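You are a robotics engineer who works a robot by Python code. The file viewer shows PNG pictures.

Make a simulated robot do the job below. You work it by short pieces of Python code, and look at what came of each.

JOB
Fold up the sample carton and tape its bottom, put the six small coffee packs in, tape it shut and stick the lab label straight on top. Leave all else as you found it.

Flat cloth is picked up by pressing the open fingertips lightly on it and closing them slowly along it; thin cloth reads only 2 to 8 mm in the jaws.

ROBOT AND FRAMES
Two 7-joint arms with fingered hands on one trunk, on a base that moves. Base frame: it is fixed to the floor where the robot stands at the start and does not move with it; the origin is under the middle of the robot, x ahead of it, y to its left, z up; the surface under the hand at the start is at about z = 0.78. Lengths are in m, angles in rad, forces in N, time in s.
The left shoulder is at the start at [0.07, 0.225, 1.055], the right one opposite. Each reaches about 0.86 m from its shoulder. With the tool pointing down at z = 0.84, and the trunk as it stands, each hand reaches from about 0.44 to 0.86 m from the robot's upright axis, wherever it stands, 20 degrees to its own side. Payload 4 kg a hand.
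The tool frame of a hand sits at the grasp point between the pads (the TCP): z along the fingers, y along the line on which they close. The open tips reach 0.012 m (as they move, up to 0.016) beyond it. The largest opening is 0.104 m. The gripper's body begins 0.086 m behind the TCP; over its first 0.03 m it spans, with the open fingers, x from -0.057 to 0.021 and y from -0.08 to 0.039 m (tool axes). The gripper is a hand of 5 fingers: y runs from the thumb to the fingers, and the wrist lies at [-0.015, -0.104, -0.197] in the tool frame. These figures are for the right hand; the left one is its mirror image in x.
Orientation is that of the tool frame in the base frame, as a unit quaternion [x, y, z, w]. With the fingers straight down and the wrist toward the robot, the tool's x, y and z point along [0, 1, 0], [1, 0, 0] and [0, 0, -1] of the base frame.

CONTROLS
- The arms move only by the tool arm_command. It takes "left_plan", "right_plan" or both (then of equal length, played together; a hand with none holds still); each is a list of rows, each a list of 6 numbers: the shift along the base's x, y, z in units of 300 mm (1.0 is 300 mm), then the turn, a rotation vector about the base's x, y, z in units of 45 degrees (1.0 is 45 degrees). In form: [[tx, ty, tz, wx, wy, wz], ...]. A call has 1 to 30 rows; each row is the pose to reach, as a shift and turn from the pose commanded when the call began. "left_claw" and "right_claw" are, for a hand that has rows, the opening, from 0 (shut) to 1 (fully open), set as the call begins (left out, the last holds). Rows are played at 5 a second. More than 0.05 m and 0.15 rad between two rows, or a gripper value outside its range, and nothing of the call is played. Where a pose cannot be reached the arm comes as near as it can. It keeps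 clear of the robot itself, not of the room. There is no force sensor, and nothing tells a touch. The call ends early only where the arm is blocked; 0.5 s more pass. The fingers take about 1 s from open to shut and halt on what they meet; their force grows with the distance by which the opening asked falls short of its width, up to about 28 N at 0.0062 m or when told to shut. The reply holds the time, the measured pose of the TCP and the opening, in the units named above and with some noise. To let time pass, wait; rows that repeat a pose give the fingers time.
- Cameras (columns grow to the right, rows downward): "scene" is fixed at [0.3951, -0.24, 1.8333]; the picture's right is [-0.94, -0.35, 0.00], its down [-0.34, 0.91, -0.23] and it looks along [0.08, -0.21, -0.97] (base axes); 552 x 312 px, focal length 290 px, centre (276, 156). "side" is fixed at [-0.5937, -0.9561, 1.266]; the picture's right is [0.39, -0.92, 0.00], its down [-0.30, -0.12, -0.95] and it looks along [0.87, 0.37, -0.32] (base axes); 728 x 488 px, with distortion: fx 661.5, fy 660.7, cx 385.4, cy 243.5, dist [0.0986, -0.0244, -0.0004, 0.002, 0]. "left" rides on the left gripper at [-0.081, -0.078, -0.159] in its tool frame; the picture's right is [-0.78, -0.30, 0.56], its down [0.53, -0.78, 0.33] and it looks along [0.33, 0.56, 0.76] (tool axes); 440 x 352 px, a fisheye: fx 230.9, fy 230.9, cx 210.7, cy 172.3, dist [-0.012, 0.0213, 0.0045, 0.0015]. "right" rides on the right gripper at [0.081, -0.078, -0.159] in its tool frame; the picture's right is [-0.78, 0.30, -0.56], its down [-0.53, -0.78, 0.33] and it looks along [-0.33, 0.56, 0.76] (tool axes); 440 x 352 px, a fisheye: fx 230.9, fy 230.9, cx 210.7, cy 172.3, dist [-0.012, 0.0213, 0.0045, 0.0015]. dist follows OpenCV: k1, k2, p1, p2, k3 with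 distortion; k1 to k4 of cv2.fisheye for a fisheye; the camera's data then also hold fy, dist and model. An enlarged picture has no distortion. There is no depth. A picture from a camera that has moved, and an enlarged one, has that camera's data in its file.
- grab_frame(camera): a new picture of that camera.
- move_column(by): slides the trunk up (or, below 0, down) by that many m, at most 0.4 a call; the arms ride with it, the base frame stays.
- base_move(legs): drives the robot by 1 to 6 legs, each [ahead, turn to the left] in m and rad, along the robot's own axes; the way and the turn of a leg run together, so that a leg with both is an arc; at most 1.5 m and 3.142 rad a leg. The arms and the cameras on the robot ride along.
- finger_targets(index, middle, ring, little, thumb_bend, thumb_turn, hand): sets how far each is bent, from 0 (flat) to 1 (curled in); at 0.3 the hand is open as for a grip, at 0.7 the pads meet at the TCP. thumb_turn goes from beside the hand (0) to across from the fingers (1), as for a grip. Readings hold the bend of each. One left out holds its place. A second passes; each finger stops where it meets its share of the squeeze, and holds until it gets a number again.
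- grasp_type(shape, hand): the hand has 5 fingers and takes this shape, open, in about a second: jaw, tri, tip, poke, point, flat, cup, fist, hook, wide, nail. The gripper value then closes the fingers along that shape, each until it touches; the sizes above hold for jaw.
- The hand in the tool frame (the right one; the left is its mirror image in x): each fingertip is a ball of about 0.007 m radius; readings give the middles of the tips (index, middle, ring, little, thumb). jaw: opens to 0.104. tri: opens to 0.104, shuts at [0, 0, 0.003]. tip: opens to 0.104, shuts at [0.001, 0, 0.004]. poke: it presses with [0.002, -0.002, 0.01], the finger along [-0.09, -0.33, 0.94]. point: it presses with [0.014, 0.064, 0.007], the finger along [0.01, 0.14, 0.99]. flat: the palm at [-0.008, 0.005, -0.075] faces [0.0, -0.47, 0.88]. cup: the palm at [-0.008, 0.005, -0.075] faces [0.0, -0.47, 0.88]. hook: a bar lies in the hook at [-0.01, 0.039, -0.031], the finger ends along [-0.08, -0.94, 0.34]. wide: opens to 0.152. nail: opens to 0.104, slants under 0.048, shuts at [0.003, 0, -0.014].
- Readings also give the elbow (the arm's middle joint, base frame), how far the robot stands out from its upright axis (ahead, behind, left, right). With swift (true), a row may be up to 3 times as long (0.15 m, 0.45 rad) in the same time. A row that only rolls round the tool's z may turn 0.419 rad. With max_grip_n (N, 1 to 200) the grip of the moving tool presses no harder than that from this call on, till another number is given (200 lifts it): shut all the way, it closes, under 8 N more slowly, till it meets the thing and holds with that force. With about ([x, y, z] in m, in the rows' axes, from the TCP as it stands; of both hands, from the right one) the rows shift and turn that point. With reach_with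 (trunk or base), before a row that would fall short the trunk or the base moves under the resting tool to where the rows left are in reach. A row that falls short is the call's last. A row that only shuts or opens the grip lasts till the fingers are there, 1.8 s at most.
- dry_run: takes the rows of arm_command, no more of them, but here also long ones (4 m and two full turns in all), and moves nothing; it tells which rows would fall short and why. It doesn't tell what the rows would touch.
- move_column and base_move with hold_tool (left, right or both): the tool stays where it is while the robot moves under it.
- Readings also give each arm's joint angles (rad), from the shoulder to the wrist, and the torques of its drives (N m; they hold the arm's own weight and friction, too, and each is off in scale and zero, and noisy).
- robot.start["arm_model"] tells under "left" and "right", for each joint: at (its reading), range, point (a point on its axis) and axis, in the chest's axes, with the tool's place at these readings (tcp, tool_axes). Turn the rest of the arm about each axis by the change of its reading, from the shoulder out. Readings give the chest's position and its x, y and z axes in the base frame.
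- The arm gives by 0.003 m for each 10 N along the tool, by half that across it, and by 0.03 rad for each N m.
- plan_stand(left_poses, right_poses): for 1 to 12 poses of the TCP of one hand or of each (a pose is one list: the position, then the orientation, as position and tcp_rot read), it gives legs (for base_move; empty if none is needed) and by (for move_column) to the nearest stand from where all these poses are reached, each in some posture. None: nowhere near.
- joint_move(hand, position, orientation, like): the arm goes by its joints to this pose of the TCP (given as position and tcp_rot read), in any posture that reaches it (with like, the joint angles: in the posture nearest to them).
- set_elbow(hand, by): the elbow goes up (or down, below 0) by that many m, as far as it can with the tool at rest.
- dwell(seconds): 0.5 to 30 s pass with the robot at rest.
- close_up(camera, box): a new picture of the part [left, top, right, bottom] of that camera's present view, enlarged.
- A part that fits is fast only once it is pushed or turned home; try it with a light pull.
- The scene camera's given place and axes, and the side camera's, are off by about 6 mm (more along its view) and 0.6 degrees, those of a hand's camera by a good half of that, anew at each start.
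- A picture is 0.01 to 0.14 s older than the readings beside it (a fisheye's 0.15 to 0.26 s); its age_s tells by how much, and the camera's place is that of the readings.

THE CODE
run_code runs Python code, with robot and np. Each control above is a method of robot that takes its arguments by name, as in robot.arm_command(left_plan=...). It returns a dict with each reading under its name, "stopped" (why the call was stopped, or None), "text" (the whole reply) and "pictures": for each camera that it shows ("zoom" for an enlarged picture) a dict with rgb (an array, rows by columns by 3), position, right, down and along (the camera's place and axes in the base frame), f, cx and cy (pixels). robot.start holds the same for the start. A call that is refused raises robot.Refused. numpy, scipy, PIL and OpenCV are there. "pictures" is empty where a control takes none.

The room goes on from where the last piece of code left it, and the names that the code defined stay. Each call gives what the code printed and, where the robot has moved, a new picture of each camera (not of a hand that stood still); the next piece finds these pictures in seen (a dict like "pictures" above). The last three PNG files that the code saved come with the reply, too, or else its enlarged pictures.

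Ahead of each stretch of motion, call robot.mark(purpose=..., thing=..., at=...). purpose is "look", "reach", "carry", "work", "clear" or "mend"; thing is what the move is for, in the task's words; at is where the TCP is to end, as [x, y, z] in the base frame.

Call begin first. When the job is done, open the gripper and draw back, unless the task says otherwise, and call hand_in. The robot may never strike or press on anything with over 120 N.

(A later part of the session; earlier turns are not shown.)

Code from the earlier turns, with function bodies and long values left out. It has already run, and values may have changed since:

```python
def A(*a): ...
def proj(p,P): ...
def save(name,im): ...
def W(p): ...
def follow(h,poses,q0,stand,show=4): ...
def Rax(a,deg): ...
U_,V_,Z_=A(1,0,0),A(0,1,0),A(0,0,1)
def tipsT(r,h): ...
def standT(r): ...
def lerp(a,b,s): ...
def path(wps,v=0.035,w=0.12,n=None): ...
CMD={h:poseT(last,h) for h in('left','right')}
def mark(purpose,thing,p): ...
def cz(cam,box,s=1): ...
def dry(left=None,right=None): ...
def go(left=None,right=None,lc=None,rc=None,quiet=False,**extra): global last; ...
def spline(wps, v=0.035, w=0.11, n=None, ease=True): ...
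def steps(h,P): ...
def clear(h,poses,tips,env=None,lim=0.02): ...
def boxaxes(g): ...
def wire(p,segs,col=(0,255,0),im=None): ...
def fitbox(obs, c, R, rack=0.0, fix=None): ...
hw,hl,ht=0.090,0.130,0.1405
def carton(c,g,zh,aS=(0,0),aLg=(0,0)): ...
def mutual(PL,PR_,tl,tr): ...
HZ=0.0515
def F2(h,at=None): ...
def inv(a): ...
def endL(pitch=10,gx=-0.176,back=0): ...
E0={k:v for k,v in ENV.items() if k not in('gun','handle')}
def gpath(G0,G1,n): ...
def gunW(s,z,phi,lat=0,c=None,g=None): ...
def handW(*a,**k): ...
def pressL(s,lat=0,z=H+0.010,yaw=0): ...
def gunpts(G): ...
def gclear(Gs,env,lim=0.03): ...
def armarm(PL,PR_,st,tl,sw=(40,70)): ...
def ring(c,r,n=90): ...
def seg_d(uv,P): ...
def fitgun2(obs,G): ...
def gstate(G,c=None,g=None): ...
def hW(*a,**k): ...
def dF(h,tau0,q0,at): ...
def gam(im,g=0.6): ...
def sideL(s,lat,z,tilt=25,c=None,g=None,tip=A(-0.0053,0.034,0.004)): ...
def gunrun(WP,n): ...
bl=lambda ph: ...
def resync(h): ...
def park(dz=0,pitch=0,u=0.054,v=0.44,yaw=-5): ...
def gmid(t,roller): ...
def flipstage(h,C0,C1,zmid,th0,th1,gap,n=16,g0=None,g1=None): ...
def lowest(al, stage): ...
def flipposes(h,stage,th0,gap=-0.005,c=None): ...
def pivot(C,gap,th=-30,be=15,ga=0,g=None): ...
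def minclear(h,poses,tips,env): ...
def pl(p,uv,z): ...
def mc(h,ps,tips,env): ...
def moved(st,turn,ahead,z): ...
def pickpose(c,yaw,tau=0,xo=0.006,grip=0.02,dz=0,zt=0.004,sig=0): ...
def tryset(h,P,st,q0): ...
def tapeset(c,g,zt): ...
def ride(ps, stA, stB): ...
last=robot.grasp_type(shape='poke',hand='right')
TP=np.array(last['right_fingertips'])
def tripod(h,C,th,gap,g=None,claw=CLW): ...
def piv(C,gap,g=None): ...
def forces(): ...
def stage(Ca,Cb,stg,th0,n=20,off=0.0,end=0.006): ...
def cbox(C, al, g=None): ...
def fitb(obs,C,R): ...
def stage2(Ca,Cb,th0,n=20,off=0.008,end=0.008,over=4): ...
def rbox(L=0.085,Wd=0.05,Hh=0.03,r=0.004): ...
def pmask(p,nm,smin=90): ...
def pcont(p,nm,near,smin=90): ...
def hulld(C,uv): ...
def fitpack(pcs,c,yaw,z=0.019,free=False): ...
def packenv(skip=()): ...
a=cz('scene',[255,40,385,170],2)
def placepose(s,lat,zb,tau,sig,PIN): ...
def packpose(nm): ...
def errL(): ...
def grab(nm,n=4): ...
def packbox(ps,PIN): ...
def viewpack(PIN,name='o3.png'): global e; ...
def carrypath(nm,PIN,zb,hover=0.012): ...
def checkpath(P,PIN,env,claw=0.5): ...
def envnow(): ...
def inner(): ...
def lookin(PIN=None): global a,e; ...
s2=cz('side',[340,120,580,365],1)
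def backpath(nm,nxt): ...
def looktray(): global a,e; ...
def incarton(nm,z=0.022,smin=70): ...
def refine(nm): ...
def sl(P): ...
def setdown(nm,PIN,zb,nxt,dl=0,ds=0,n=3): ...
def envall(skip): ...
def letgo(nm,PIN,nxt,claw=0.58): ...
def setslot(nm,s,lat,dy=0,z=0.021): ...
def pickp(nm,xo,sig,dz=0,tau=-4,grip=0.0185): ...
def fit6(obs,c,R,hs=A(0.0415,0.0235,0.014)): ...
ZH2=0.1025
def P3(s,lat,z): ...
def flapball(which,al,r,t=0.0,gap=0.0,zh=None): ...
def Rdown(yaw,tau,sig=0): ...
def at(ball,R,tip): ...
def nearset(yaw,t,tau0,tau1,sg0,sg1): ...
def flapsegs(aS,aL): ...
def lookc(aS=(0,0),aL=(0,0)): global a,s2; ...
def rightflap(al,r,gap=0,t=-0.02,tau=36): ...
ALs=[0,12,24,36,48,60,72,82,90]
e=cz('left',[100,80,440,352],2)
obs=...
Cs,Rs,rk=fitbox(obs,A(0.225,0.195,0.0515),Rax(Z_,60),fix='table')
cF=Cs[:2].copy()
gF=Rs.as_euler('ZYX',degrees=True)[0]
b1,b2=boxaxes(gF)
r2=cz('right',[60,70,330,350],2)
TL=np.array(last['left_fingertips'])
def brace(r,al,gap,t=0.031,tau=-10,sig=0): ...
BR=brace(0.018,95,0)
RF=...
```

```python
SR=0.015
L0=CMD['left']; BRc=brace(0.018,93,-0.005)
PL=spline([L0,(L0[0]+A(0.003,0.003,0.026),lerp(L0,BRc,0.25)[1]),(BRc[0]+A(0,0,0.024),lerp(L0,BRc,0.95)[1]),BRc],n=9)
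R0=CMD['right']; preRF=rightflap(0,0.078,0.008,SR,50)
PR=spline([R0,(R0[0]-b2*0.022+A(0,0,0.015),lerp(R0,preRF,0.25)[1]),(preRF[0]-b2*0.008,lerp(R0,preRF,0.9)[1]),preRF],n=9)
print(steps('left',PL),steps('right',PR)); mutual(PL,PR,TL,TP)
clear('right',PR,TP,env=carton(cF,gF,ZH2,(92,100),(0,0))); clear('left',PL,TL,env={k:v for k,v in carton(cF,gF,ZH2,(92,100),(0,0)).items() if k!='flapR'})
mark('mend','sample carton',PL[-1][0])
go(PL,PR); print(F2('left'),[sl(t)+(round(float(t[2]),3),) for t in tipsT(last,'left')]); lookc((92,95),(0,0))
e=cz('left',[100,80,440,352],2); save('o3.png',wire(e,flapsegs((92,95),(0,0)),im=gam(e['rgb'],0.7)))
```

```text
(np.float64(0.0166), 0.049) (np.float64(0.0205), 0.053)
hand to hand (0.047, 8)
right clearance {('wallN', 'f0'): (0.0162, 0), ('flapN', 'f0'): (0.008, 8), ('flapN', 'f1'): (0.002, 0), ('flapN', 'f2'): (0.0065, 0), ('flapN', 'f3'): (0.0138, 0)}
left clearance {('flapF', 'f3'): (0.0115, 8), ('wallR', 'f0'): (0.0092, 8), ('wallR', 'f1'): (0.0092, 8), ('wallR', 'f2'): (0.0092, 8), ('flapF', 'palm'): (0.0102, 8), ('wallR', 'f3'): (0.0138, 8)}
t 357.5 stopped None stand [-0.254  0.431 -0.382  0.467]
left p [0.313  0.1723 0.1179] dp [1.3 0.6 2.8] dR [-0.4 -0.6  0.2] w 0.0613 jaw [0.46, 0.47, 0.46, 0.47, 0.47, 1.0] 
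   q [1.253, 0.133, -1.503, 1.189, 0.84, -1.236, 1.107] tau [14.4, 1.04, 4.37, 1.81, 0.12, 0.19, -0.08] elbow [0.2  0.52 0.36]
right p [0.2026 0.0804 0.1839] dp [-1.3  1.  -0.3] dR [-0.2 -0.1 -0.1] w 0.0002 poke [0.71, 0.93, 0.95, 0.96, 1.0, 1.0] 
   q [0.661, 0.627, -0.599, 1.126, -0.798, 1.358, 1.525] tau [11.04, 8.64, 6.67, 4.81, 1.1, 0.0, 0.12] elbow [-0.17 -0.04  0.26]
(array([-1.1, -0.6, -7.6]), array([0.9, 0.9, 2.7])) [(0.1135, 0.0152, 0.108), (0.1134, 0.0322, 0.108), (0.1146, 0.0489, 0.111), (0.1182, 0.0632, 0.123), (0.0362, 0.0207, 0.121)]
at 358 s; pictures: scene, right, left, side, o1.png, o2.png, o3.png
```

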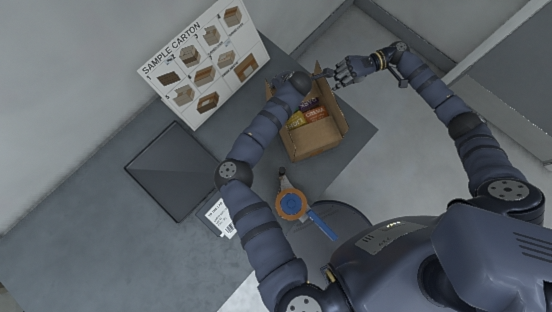

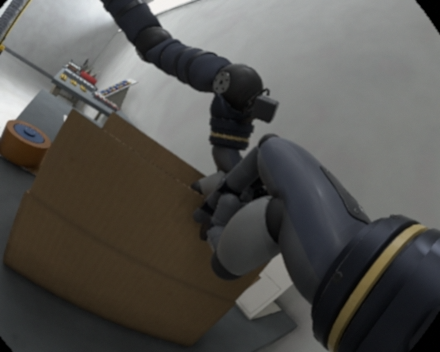

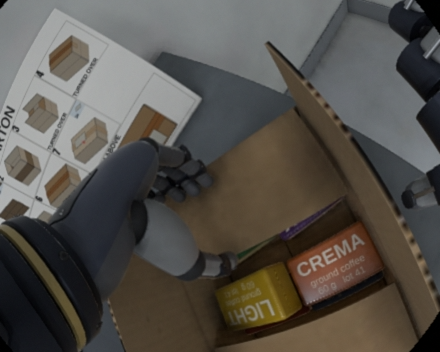

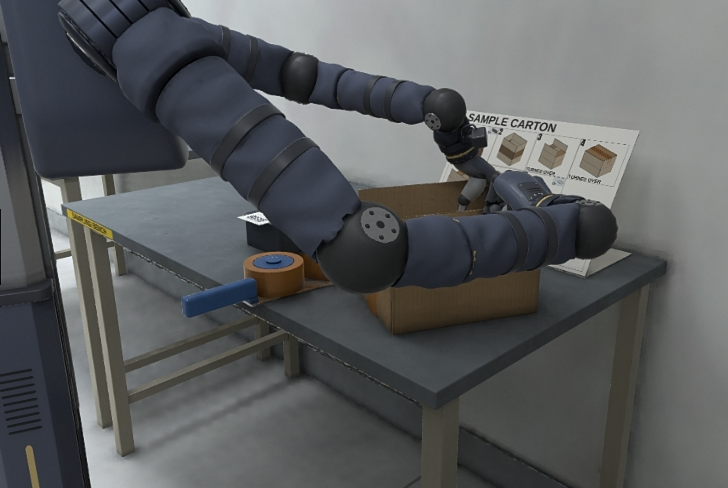

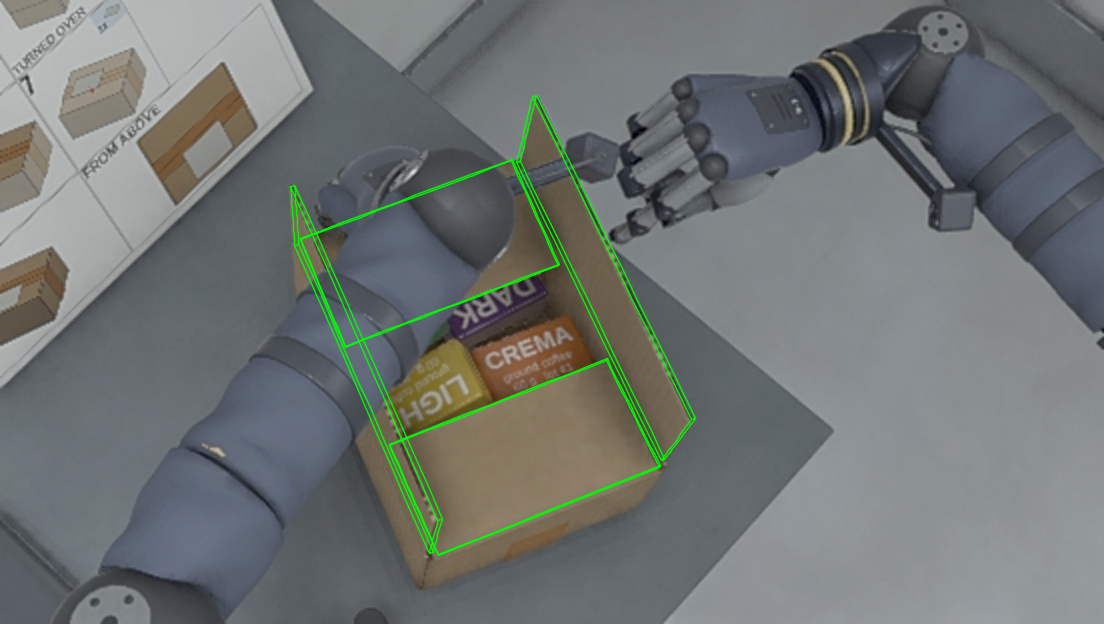

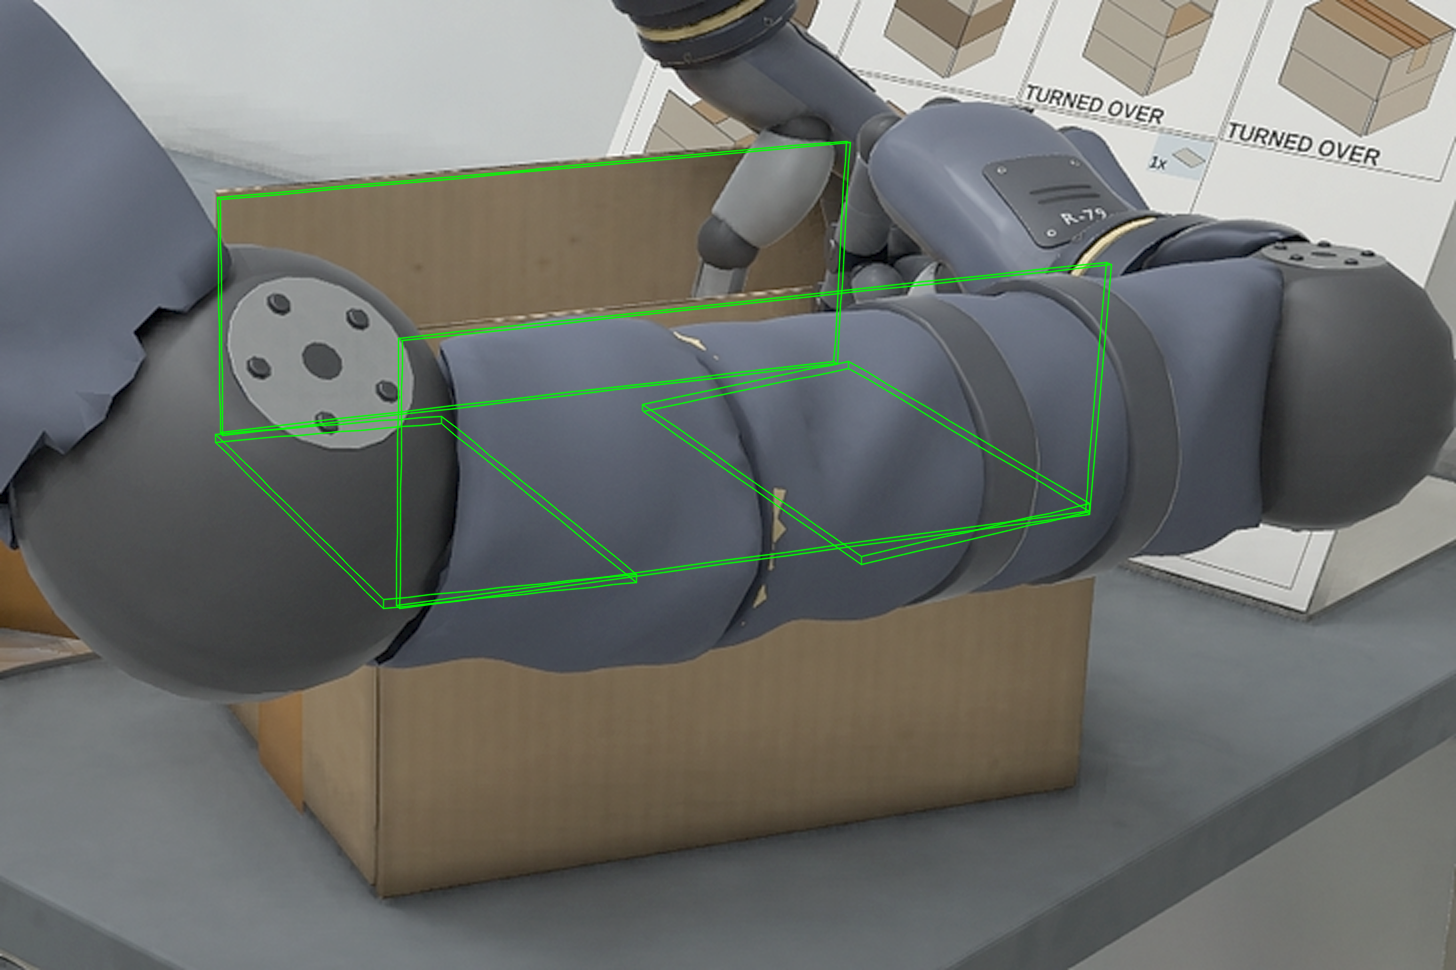

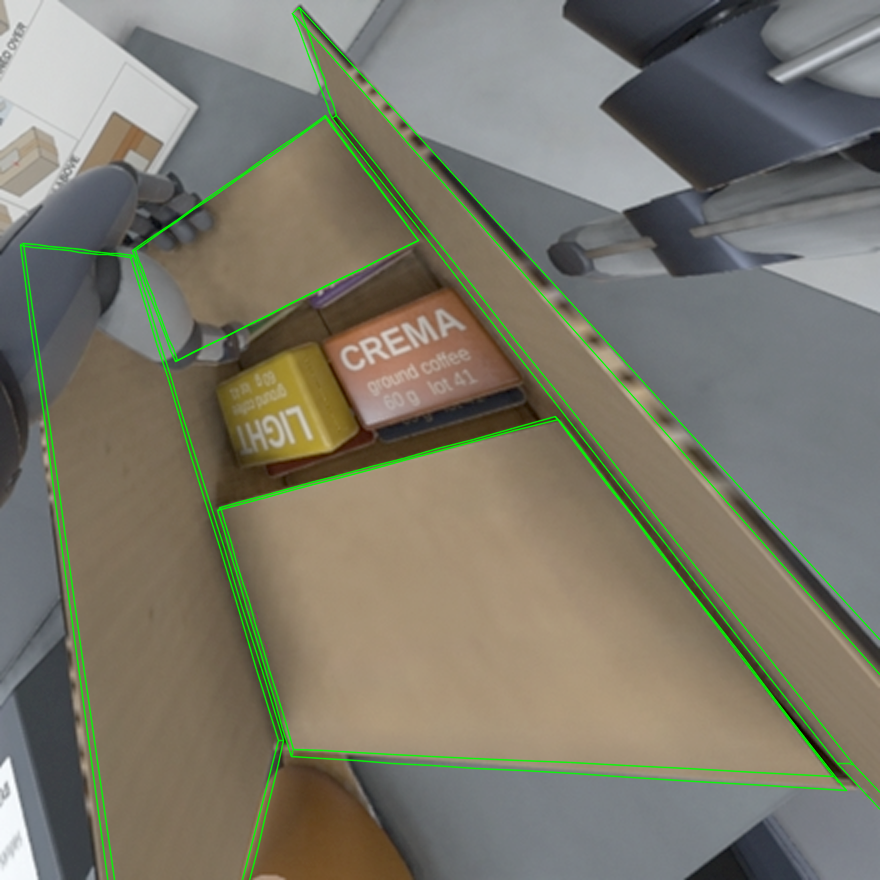

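```python
RF=[rightflap(al,np.interp(al,[0,30,66,90],[0.079,0.074,0.06,0.054]),0,SR,np.interp(al,[0,90],[50,40])) for al in ALs]
mark('work','long flaps of the carton',RF[-1][0])
go(right=RF[:4]); print(F2('right'),F2('left')); lookc((92,95),(36,0))
e=cz('left',[100,80,440,352],2); save('o3.png',wire(e,flapsegs((92,95),(36,0)),im=gam(e['rgb'],0.7)))
```

```text
t 358.9 stopped None stand [-0.254  0.431 -0.382  0.467]
left p [0.3133 0.1723 0.1175] dp [1.6 0.6 2.4] dR [-0.3 -0.8  0.4] w 0.0612 jaw [0.46, 0.46, 0.46, 0.47, 0.47, 1.0] 
   q [1.251, 0.133, -1.503, 1.189, 0.836, -1.236, 1.11] tau [14.45, 0.39, 4.84, 2.01, 0.37, 0.32, -0.1] elbow [0.2  0.52 0.36]
right p [0.2257 0.1246 0.1716] dp [ 0.2 -1.9  2.3] dR [-0.  -0.2 -0.1] w 0.0002 poke [0.72, 0.93, 0.95, 0.96, 1.0, 1.0] 
   q [0.681, 0.571, -0.672, 1.182, -0.881, 1.236, 1.576] tau [9.81, 2.68, 4.48, 5.12, 0.66, -0.07, -0.04] elbow [-0.15 -0.03  0.25]
(array([ 2. ,  4.5, -3.3]), array([1.1, 2.1, 0.9])) (array([-2.2, -1.1, -7.7]), array([0.9, 0.9, 2.7]))
at 359 s; pictures: scene, right, side, o1.png, o2.png, o3.png
```

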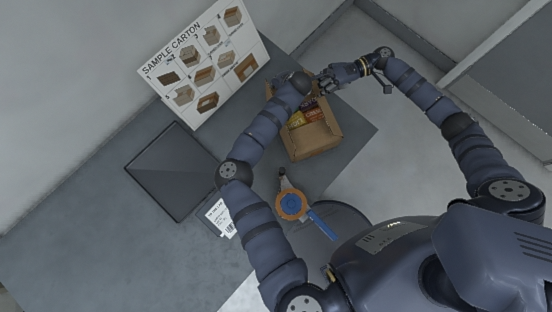

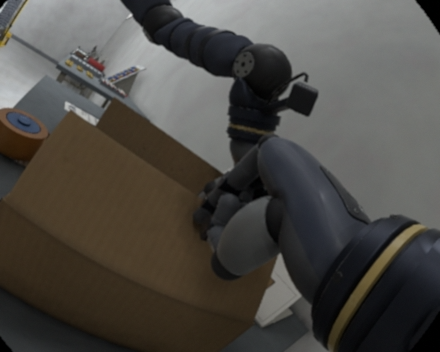

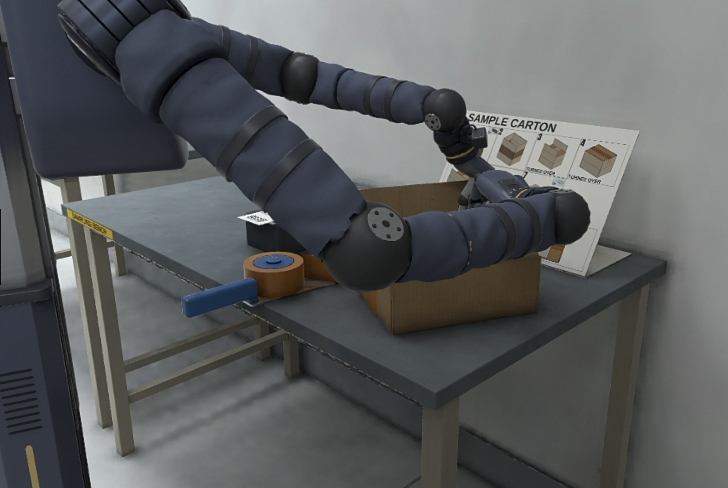

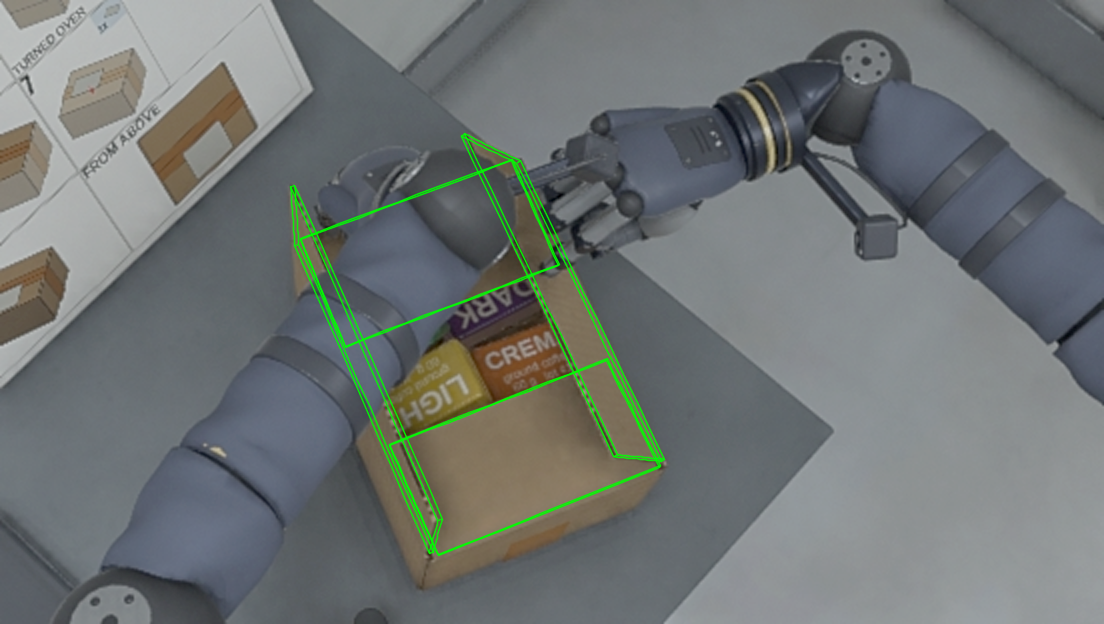

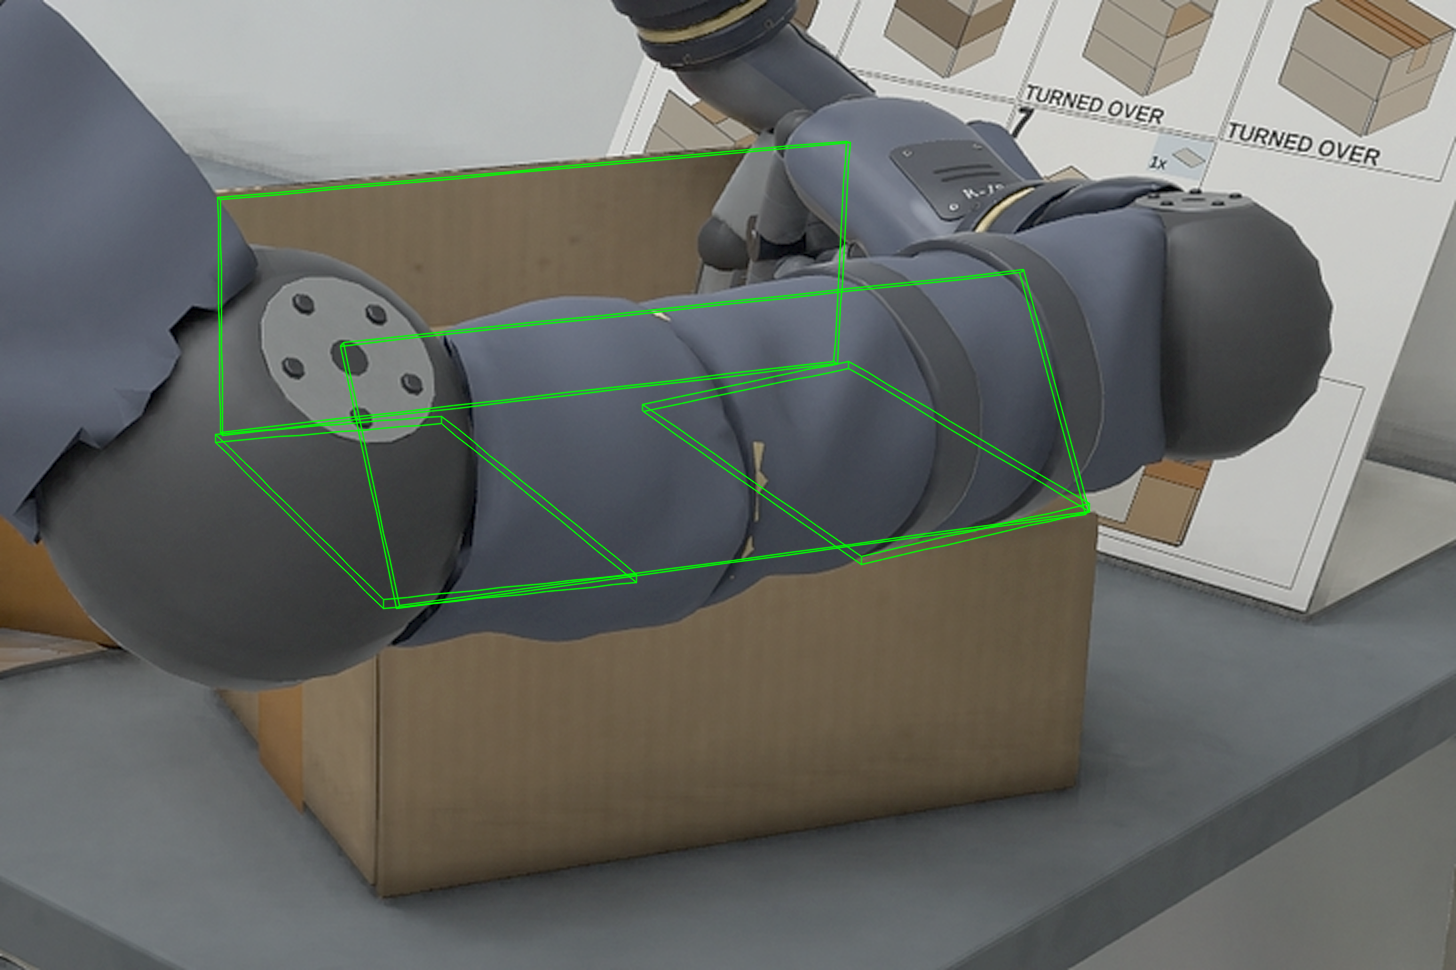

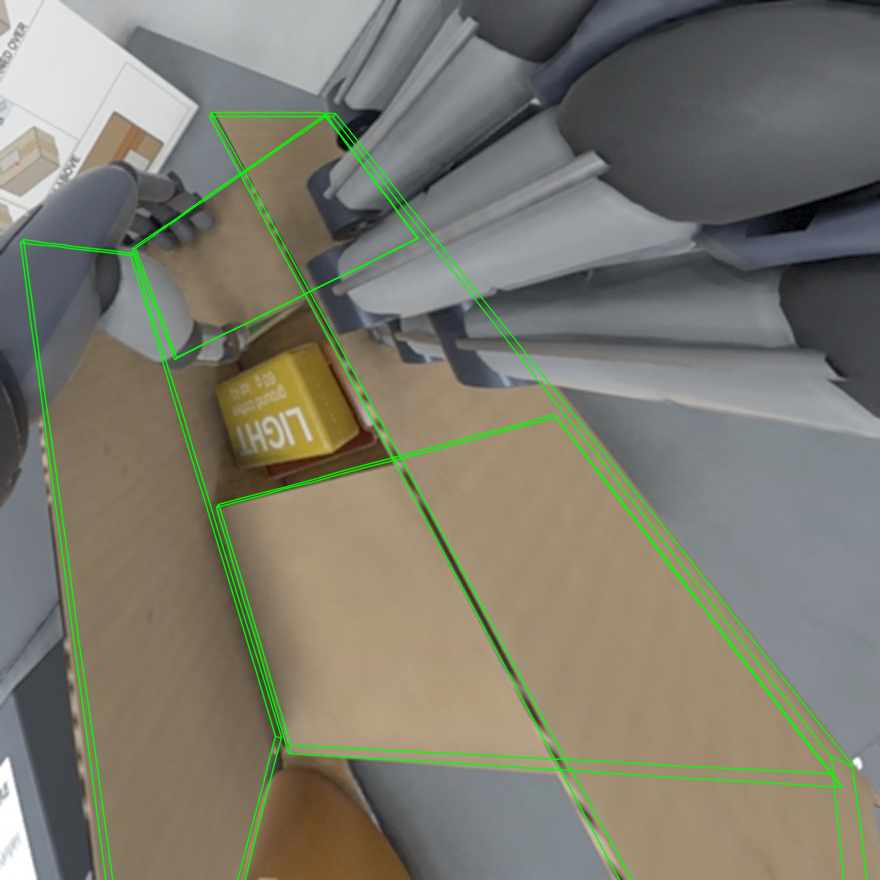

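```python
go(right=RF[4:]+[(RF[-1][0]-A(0,0,0.002),RF[-1][1])]); print(F2('right'),F2('left'),[sl(t)+(round(float(t[2]),3),) for t in tipsT(last,'right')[:1]]); lookc((92,95),(90,0))
e=cz('left',[100,80,440,352],2); save('o3.png',wire(e,flapsegs((92,95),(90,0)),im=gam(e['rgb'],0.7)))
```

```text
t 360.7 stopped None stand [-0.253  0.431 -0.382  0.468]
left p [0.3122 0.172  0.1179] dp [0.5 0.3 2.8] dR [-0.5 -0.6  0.1] w 0.0629 jaw [0.46, 0.46, 0.46, 0.47, 0.47, 1.0] 
   q [1.251, 0.133, -1.503, 1.189, 0.838, -1.234, 1.108] tau [14.56, 1.58, 4.76, 1.42, -0.06, -0.03, -0.09] elbow [0.2  0.52 0.36]
right p [0.2338 0.1462 0.1173] dp [0.3 2.5 4.2] dR [ 0.1 -0.3 -0. ] w 0.0002 poke [0.68, 0.93, 0.95, 0.96, 1.0, 1.0] 
   q [0.686, 0.51, -0.749, 1.11, -0.969, 1.182, 1.532] tau [9.59, 7.3, 4.83, 2.19, -0.19, 0.02, -0.15] elbow [-0.14 -0.02  0.25]
(array([-1.7, -4.5, -4.5]), array([1.1, 2.1, 1.1])) (array([-0.6,  0.5, -6.8]), array([0.9, 0.9, 2.7])) [(0.0143, -0.0277, 0.118)]
at 361 s; pictures: scene, right, side, o1.png, o2.png, o3.png
```

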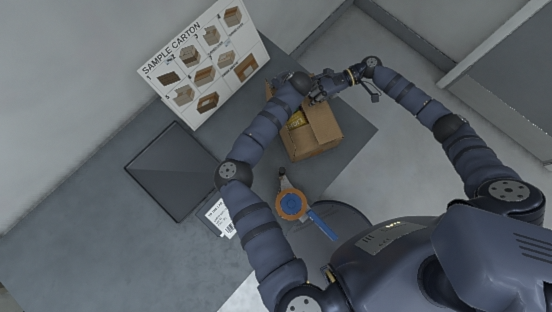

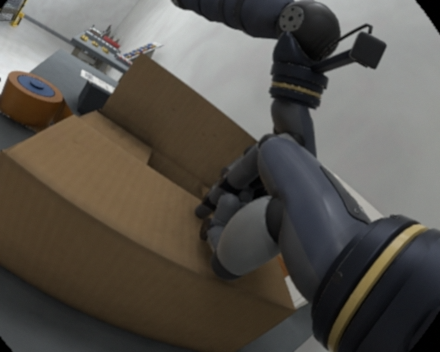

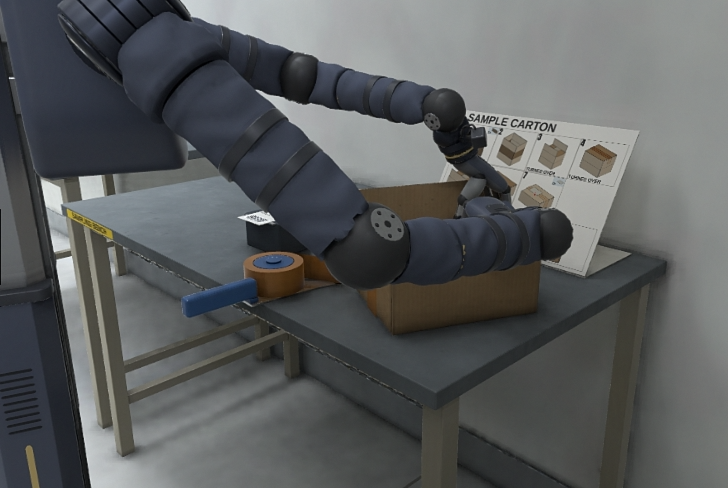

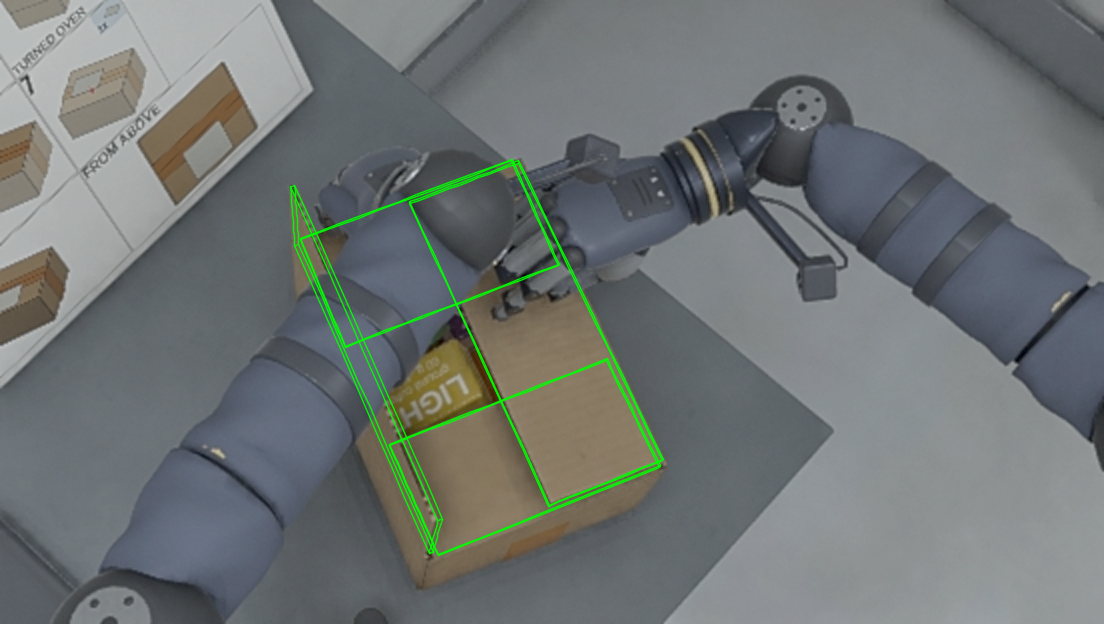

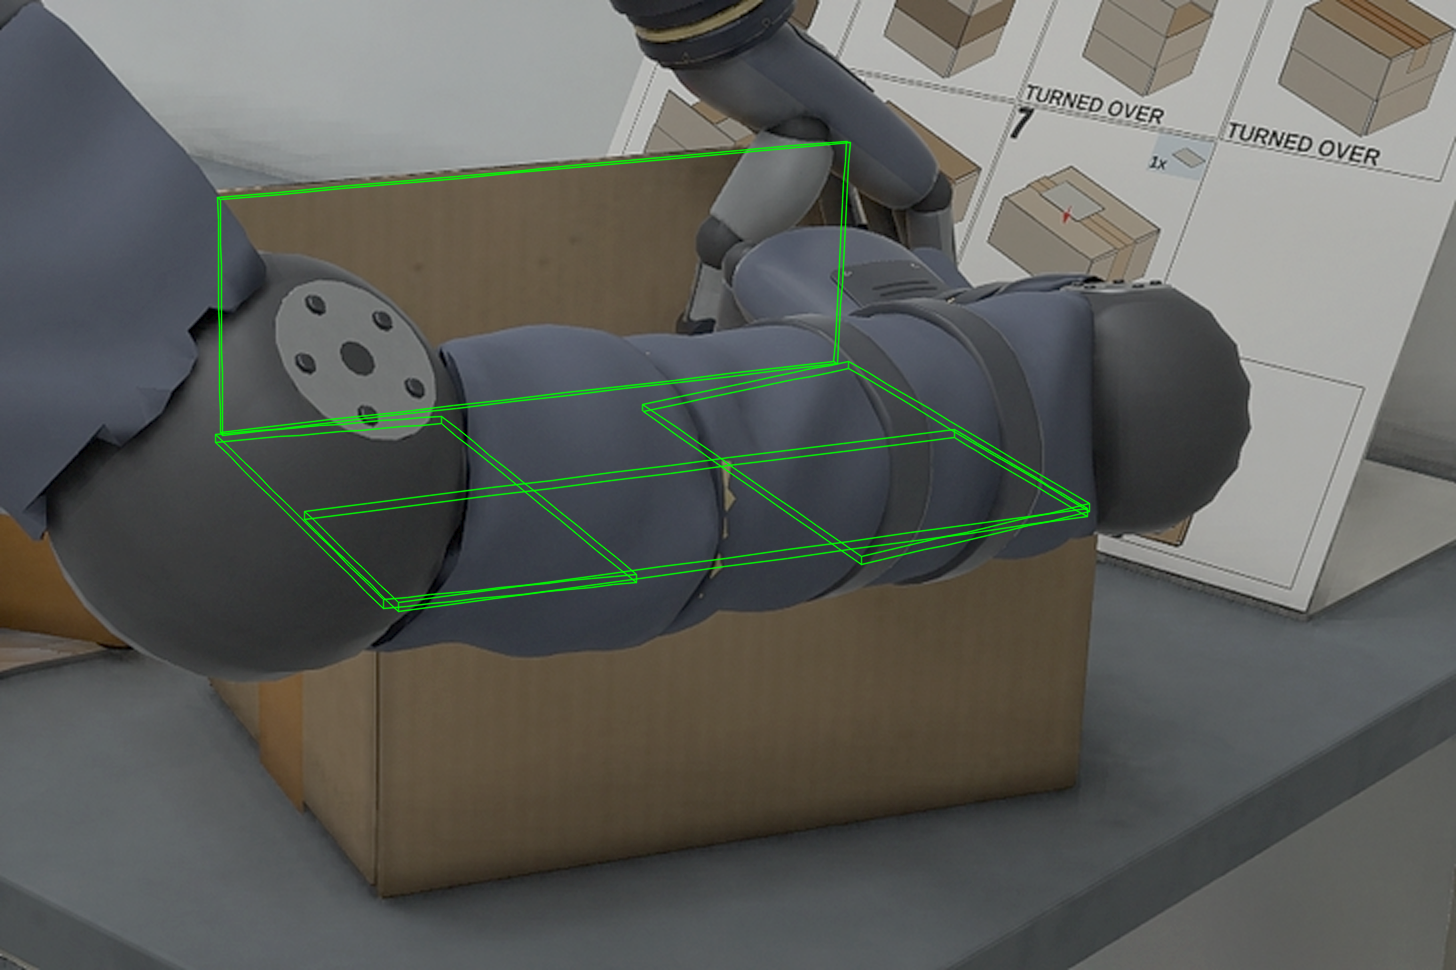

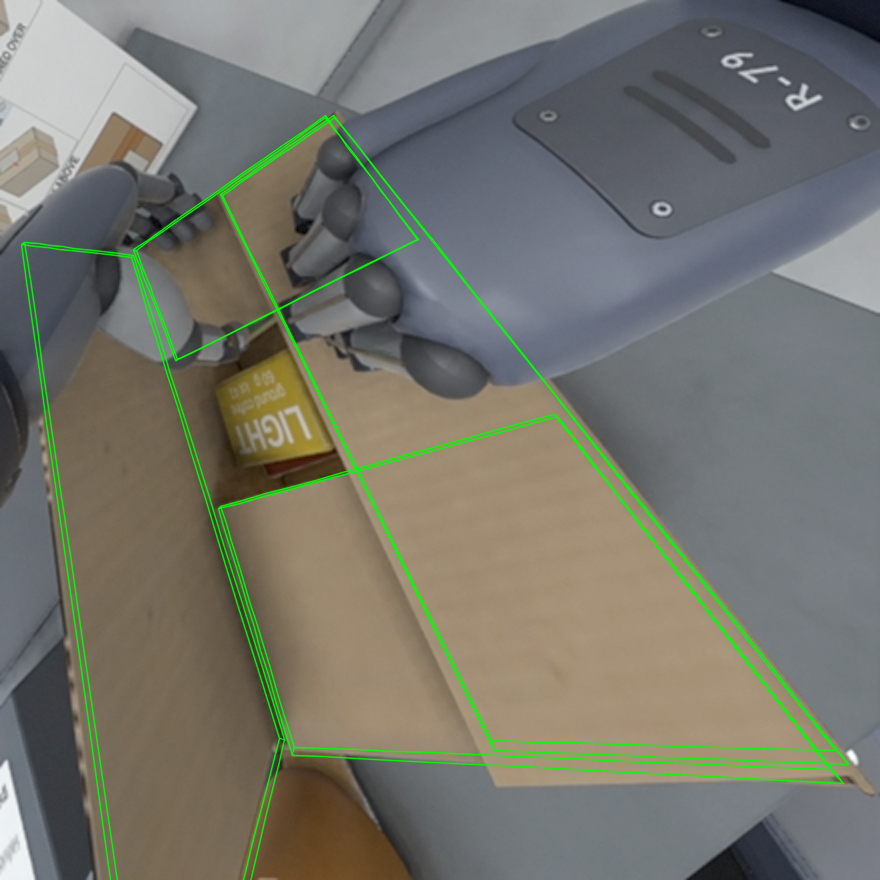

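```python
cNow,gNow=cF.copy(),gF; cT,gT=A(0.219,0.145),83.0
def frame(c,g):
    global cF,gF,b1,b2
    cF,gF=np.array(c[:2],float),g; b1,b2=boxaxes(g)
SP=-0.048; ZL=ZH2+0.003
def thumbL(al,r,gap=0,tau=20,s=None,yaw=-90): return at(flapball('left',al,r,SP if s is None else s,gap,zh=ZL),Rdown(yaw,tau),TL[4])
frame(cT,gT); stopR=at(P3(SP,-0.0995,0.094),Rdown(90,40),TP[0]); endL_=thumbL(24,0.074,0,18); Rfin=Rdown(-90,20)
frame(cNow,gNow); preL=(lambda p:at(flapball('left',0,0.075,SP,0.012,zh=ZL),Rax(Z_,6)*p[1],TL[4]))(thumbL(0,0.075)); L0=CMD['left']; R0=CMD['right']
print(sl(stopR[0]),sl(preL[0]),sl(endL_[0]))
AL=spline([L0,(L0[0]+A(0,0,0.05),L0[1]),(P3(0.06,0.03,0.222),lerp(L0,preL,0.15)[1]),(P3(0.0,0.072,0.238),lerp(L0,preL,0.62)[1]),(preL[0]+A(0,0,0.035)+b2*0.004,lerp(L0,preL,0.93)[1]),preL],n=17)
AR=spline([R0,at(P3(0.008,-0.06,0.145),Rdown(90,42),TP[0]),at(P3(-0.012,-0.125,0.135),lerp(R0,stopR,0.6)[1],TP[0]),stopR],n=10)
print(steps('left',AL),steps('right',AR)); mutual(AL,AR,TL,TP)
CEn=carton(cF,gF,ZL,(90,88),(52,0)); clear('left',path([L0]+AL,n=2)[3:],TL,env=CEn,lim=0.015); clear('right',path([R0]+AR,n=2),TP,env={**CEn,'table':E0['table']},lim=0.015)
dry(AL,AR); follow('left',AL+path([preL,endL_],n=4),last['left_joint angles'],standT(last),show=5); follow('right',AR,last['right_joint angles'],standT(last),show=9);
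```

```text
(-0.011, -0.1547) (-0.0443, 0.0739) (-0.0525, -0.0291)
(np.float64(0.0283), 0.123) (np.float64(0.0218), 0.054)
hand to hand (0.043, 0)
left clearance {('flapF', 'thumb'): (0.012, 30)}
right clearance {('flapN', 'f0'): (-0.0093, 0), ('flapN', 'f1'): (0.0074, 0), ('flapN', 'f2'): (0.0116, 0), ('flapN', 'thumb'): (0.0137, 0)}
every row is in reach
left fingertips at the last pose, as now bent (base frame): [[0.437, -0.577, 0.987], [0.449, -0.589, 0.987], [0.462, -0.599, 0.99], [0.475, -0.606, 1.003], [0.49, -0.526, 0.961]]
right fingertips at the last pose, as now bent (base frame): [[0.321, -0.73, 0.874], [0.313, -0.767, 0.909], [0.323, -0.781, 0.914], [0.331, -0.792, 0.917], [0.302, -0.755, 0.905]]
left 0 err 0.0000 [ 1.28  0.13 -1.48  1.2   0.87 -1.27  1.09] mrg 0.53 elbow [0.2  0.52 0.37] wrist [0.26 0.21 0.35]
left 5 err 0.0000 [ 1.35  0.38 -1.39  1.56  1.01 -1.18  0.81] mrg 0.79 elbow [0.22 0.6  0.4 ] wrist [0.25 0.29 0.43]
left 10 err 0.0000 [ 1.23  0.67 -1.29  1.77  1.36 -0.86  0.08] mrg 0.74 elbow [0.2  0.7  0.38] wrist [0.27 0.39 0.41]
left 15 err 0.0000 [ 1.04  0.72 -1.13  1.74  1.79 -0.89 -0.72] mrg 0.77 elbow [0.18 0.72 0.34] wrist [0.29 0.43 0.38]
left 20 err 0.0000 [ 1.02  0.49 -1.25  1.78  1.27 -0.75 -0.2 ] mrg 0.74 elbow [0.19 0.65 0.32] wrist [0.21 0.34 0.35]
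right 0 err 0.0000 [ 0.69  0.54 -0.75  1.14 -0.95  1.18  1.55] mrg 0.82 elbow [-0.15 -0.02  0.25] wrist [ 0.16 -0.06  0.21]
right 9 err 0.0000 [ 0.9   0.54 -0.99  0.62 -0.8   1.73  1.17] mrg 0.28 elbow [-0.11 -0.03  0.29] wrist [ 0.15 -0.16  0.18]
at 361 s; pictures: scene, side
```

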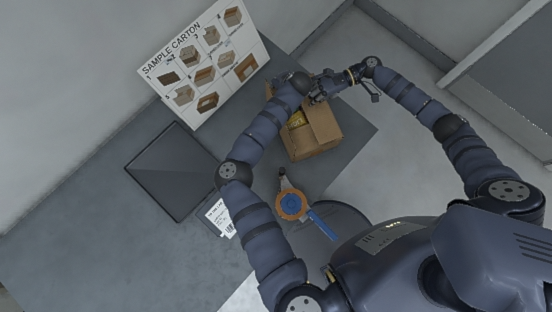

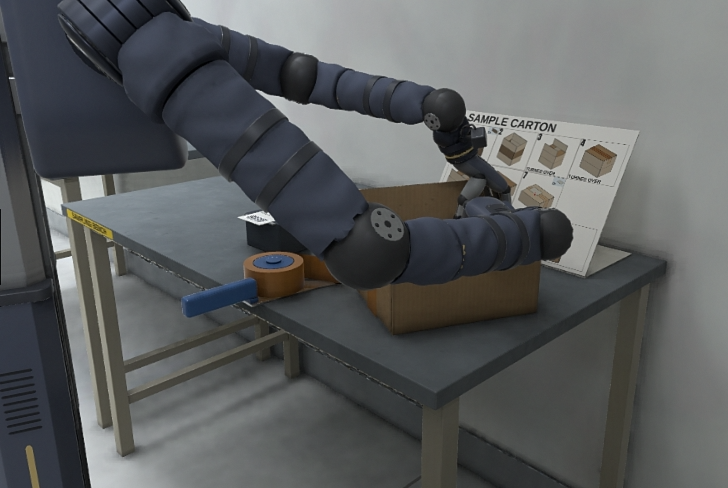

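```python
AR=spline([R0,at(P3(0.012,-0.045,0.153),Rdown(90,41),TP[0]),at(P3(0.003,-0.095,0.148),lerp(R0,stopR,0.35)[1],TP[0]),at(P3(-0.012,-0.14,0.12),lerp(R0,stopR,0.75)[1],TP[0]),stopR],n=12)
AR=[R0]*2+AR; mutual(AL,AR,TL,TP)
mark('reach','left long flap of the carton',AL[-1][0])
go(AL,AR); lookc((92,88),(52,0))
e=cz('left',[100,80,440,352],2); save('o3.png',wire(e,flapsegs((92,88),(52,0)),im=gam(e['rgb'],0.7)))
```

```text
hand to hand (0.038, 0)
t 365.3 stopped None stand [-0.253  0.431 -0.382  0.467]
left p [0.225  0.2714 0.1978] dp [-0.6  0.3  0.6] dR [-0.2 -0.1  0. ] w 0.0611 jaw [0.47, 0.46, 0.46, 0.47, 0.47, 1.0] 
   q [1.033, 0.709, -1.19, 1.689, 1.876, -0.862, -0.876] tau [15.38, 4.73, 7.47, 3.0, 0.47, 0.81, -0.02] elbow [0.18 0.71 0.33]
right p [0.1604 0.0506 0.0951] dp [ 0.3  1.  -1. ] dR [-0.1  0.1 -0. ] w 0.0002 poke [0.71, 0.93, 0.95, 0.96, 1.0, 1.0] 
   q [0.846, 0.517, -0.812, 0.649, -0.941, 1.754, 1.216] tau [11.7, 6.0, 5.15, 3.45, 1.05, 0.29, 0.08] elbow [-0.11 -0.03  0.28]
at 365 s; pictures: scene, right, left, side, o1.png, o2.png, o3.png
```

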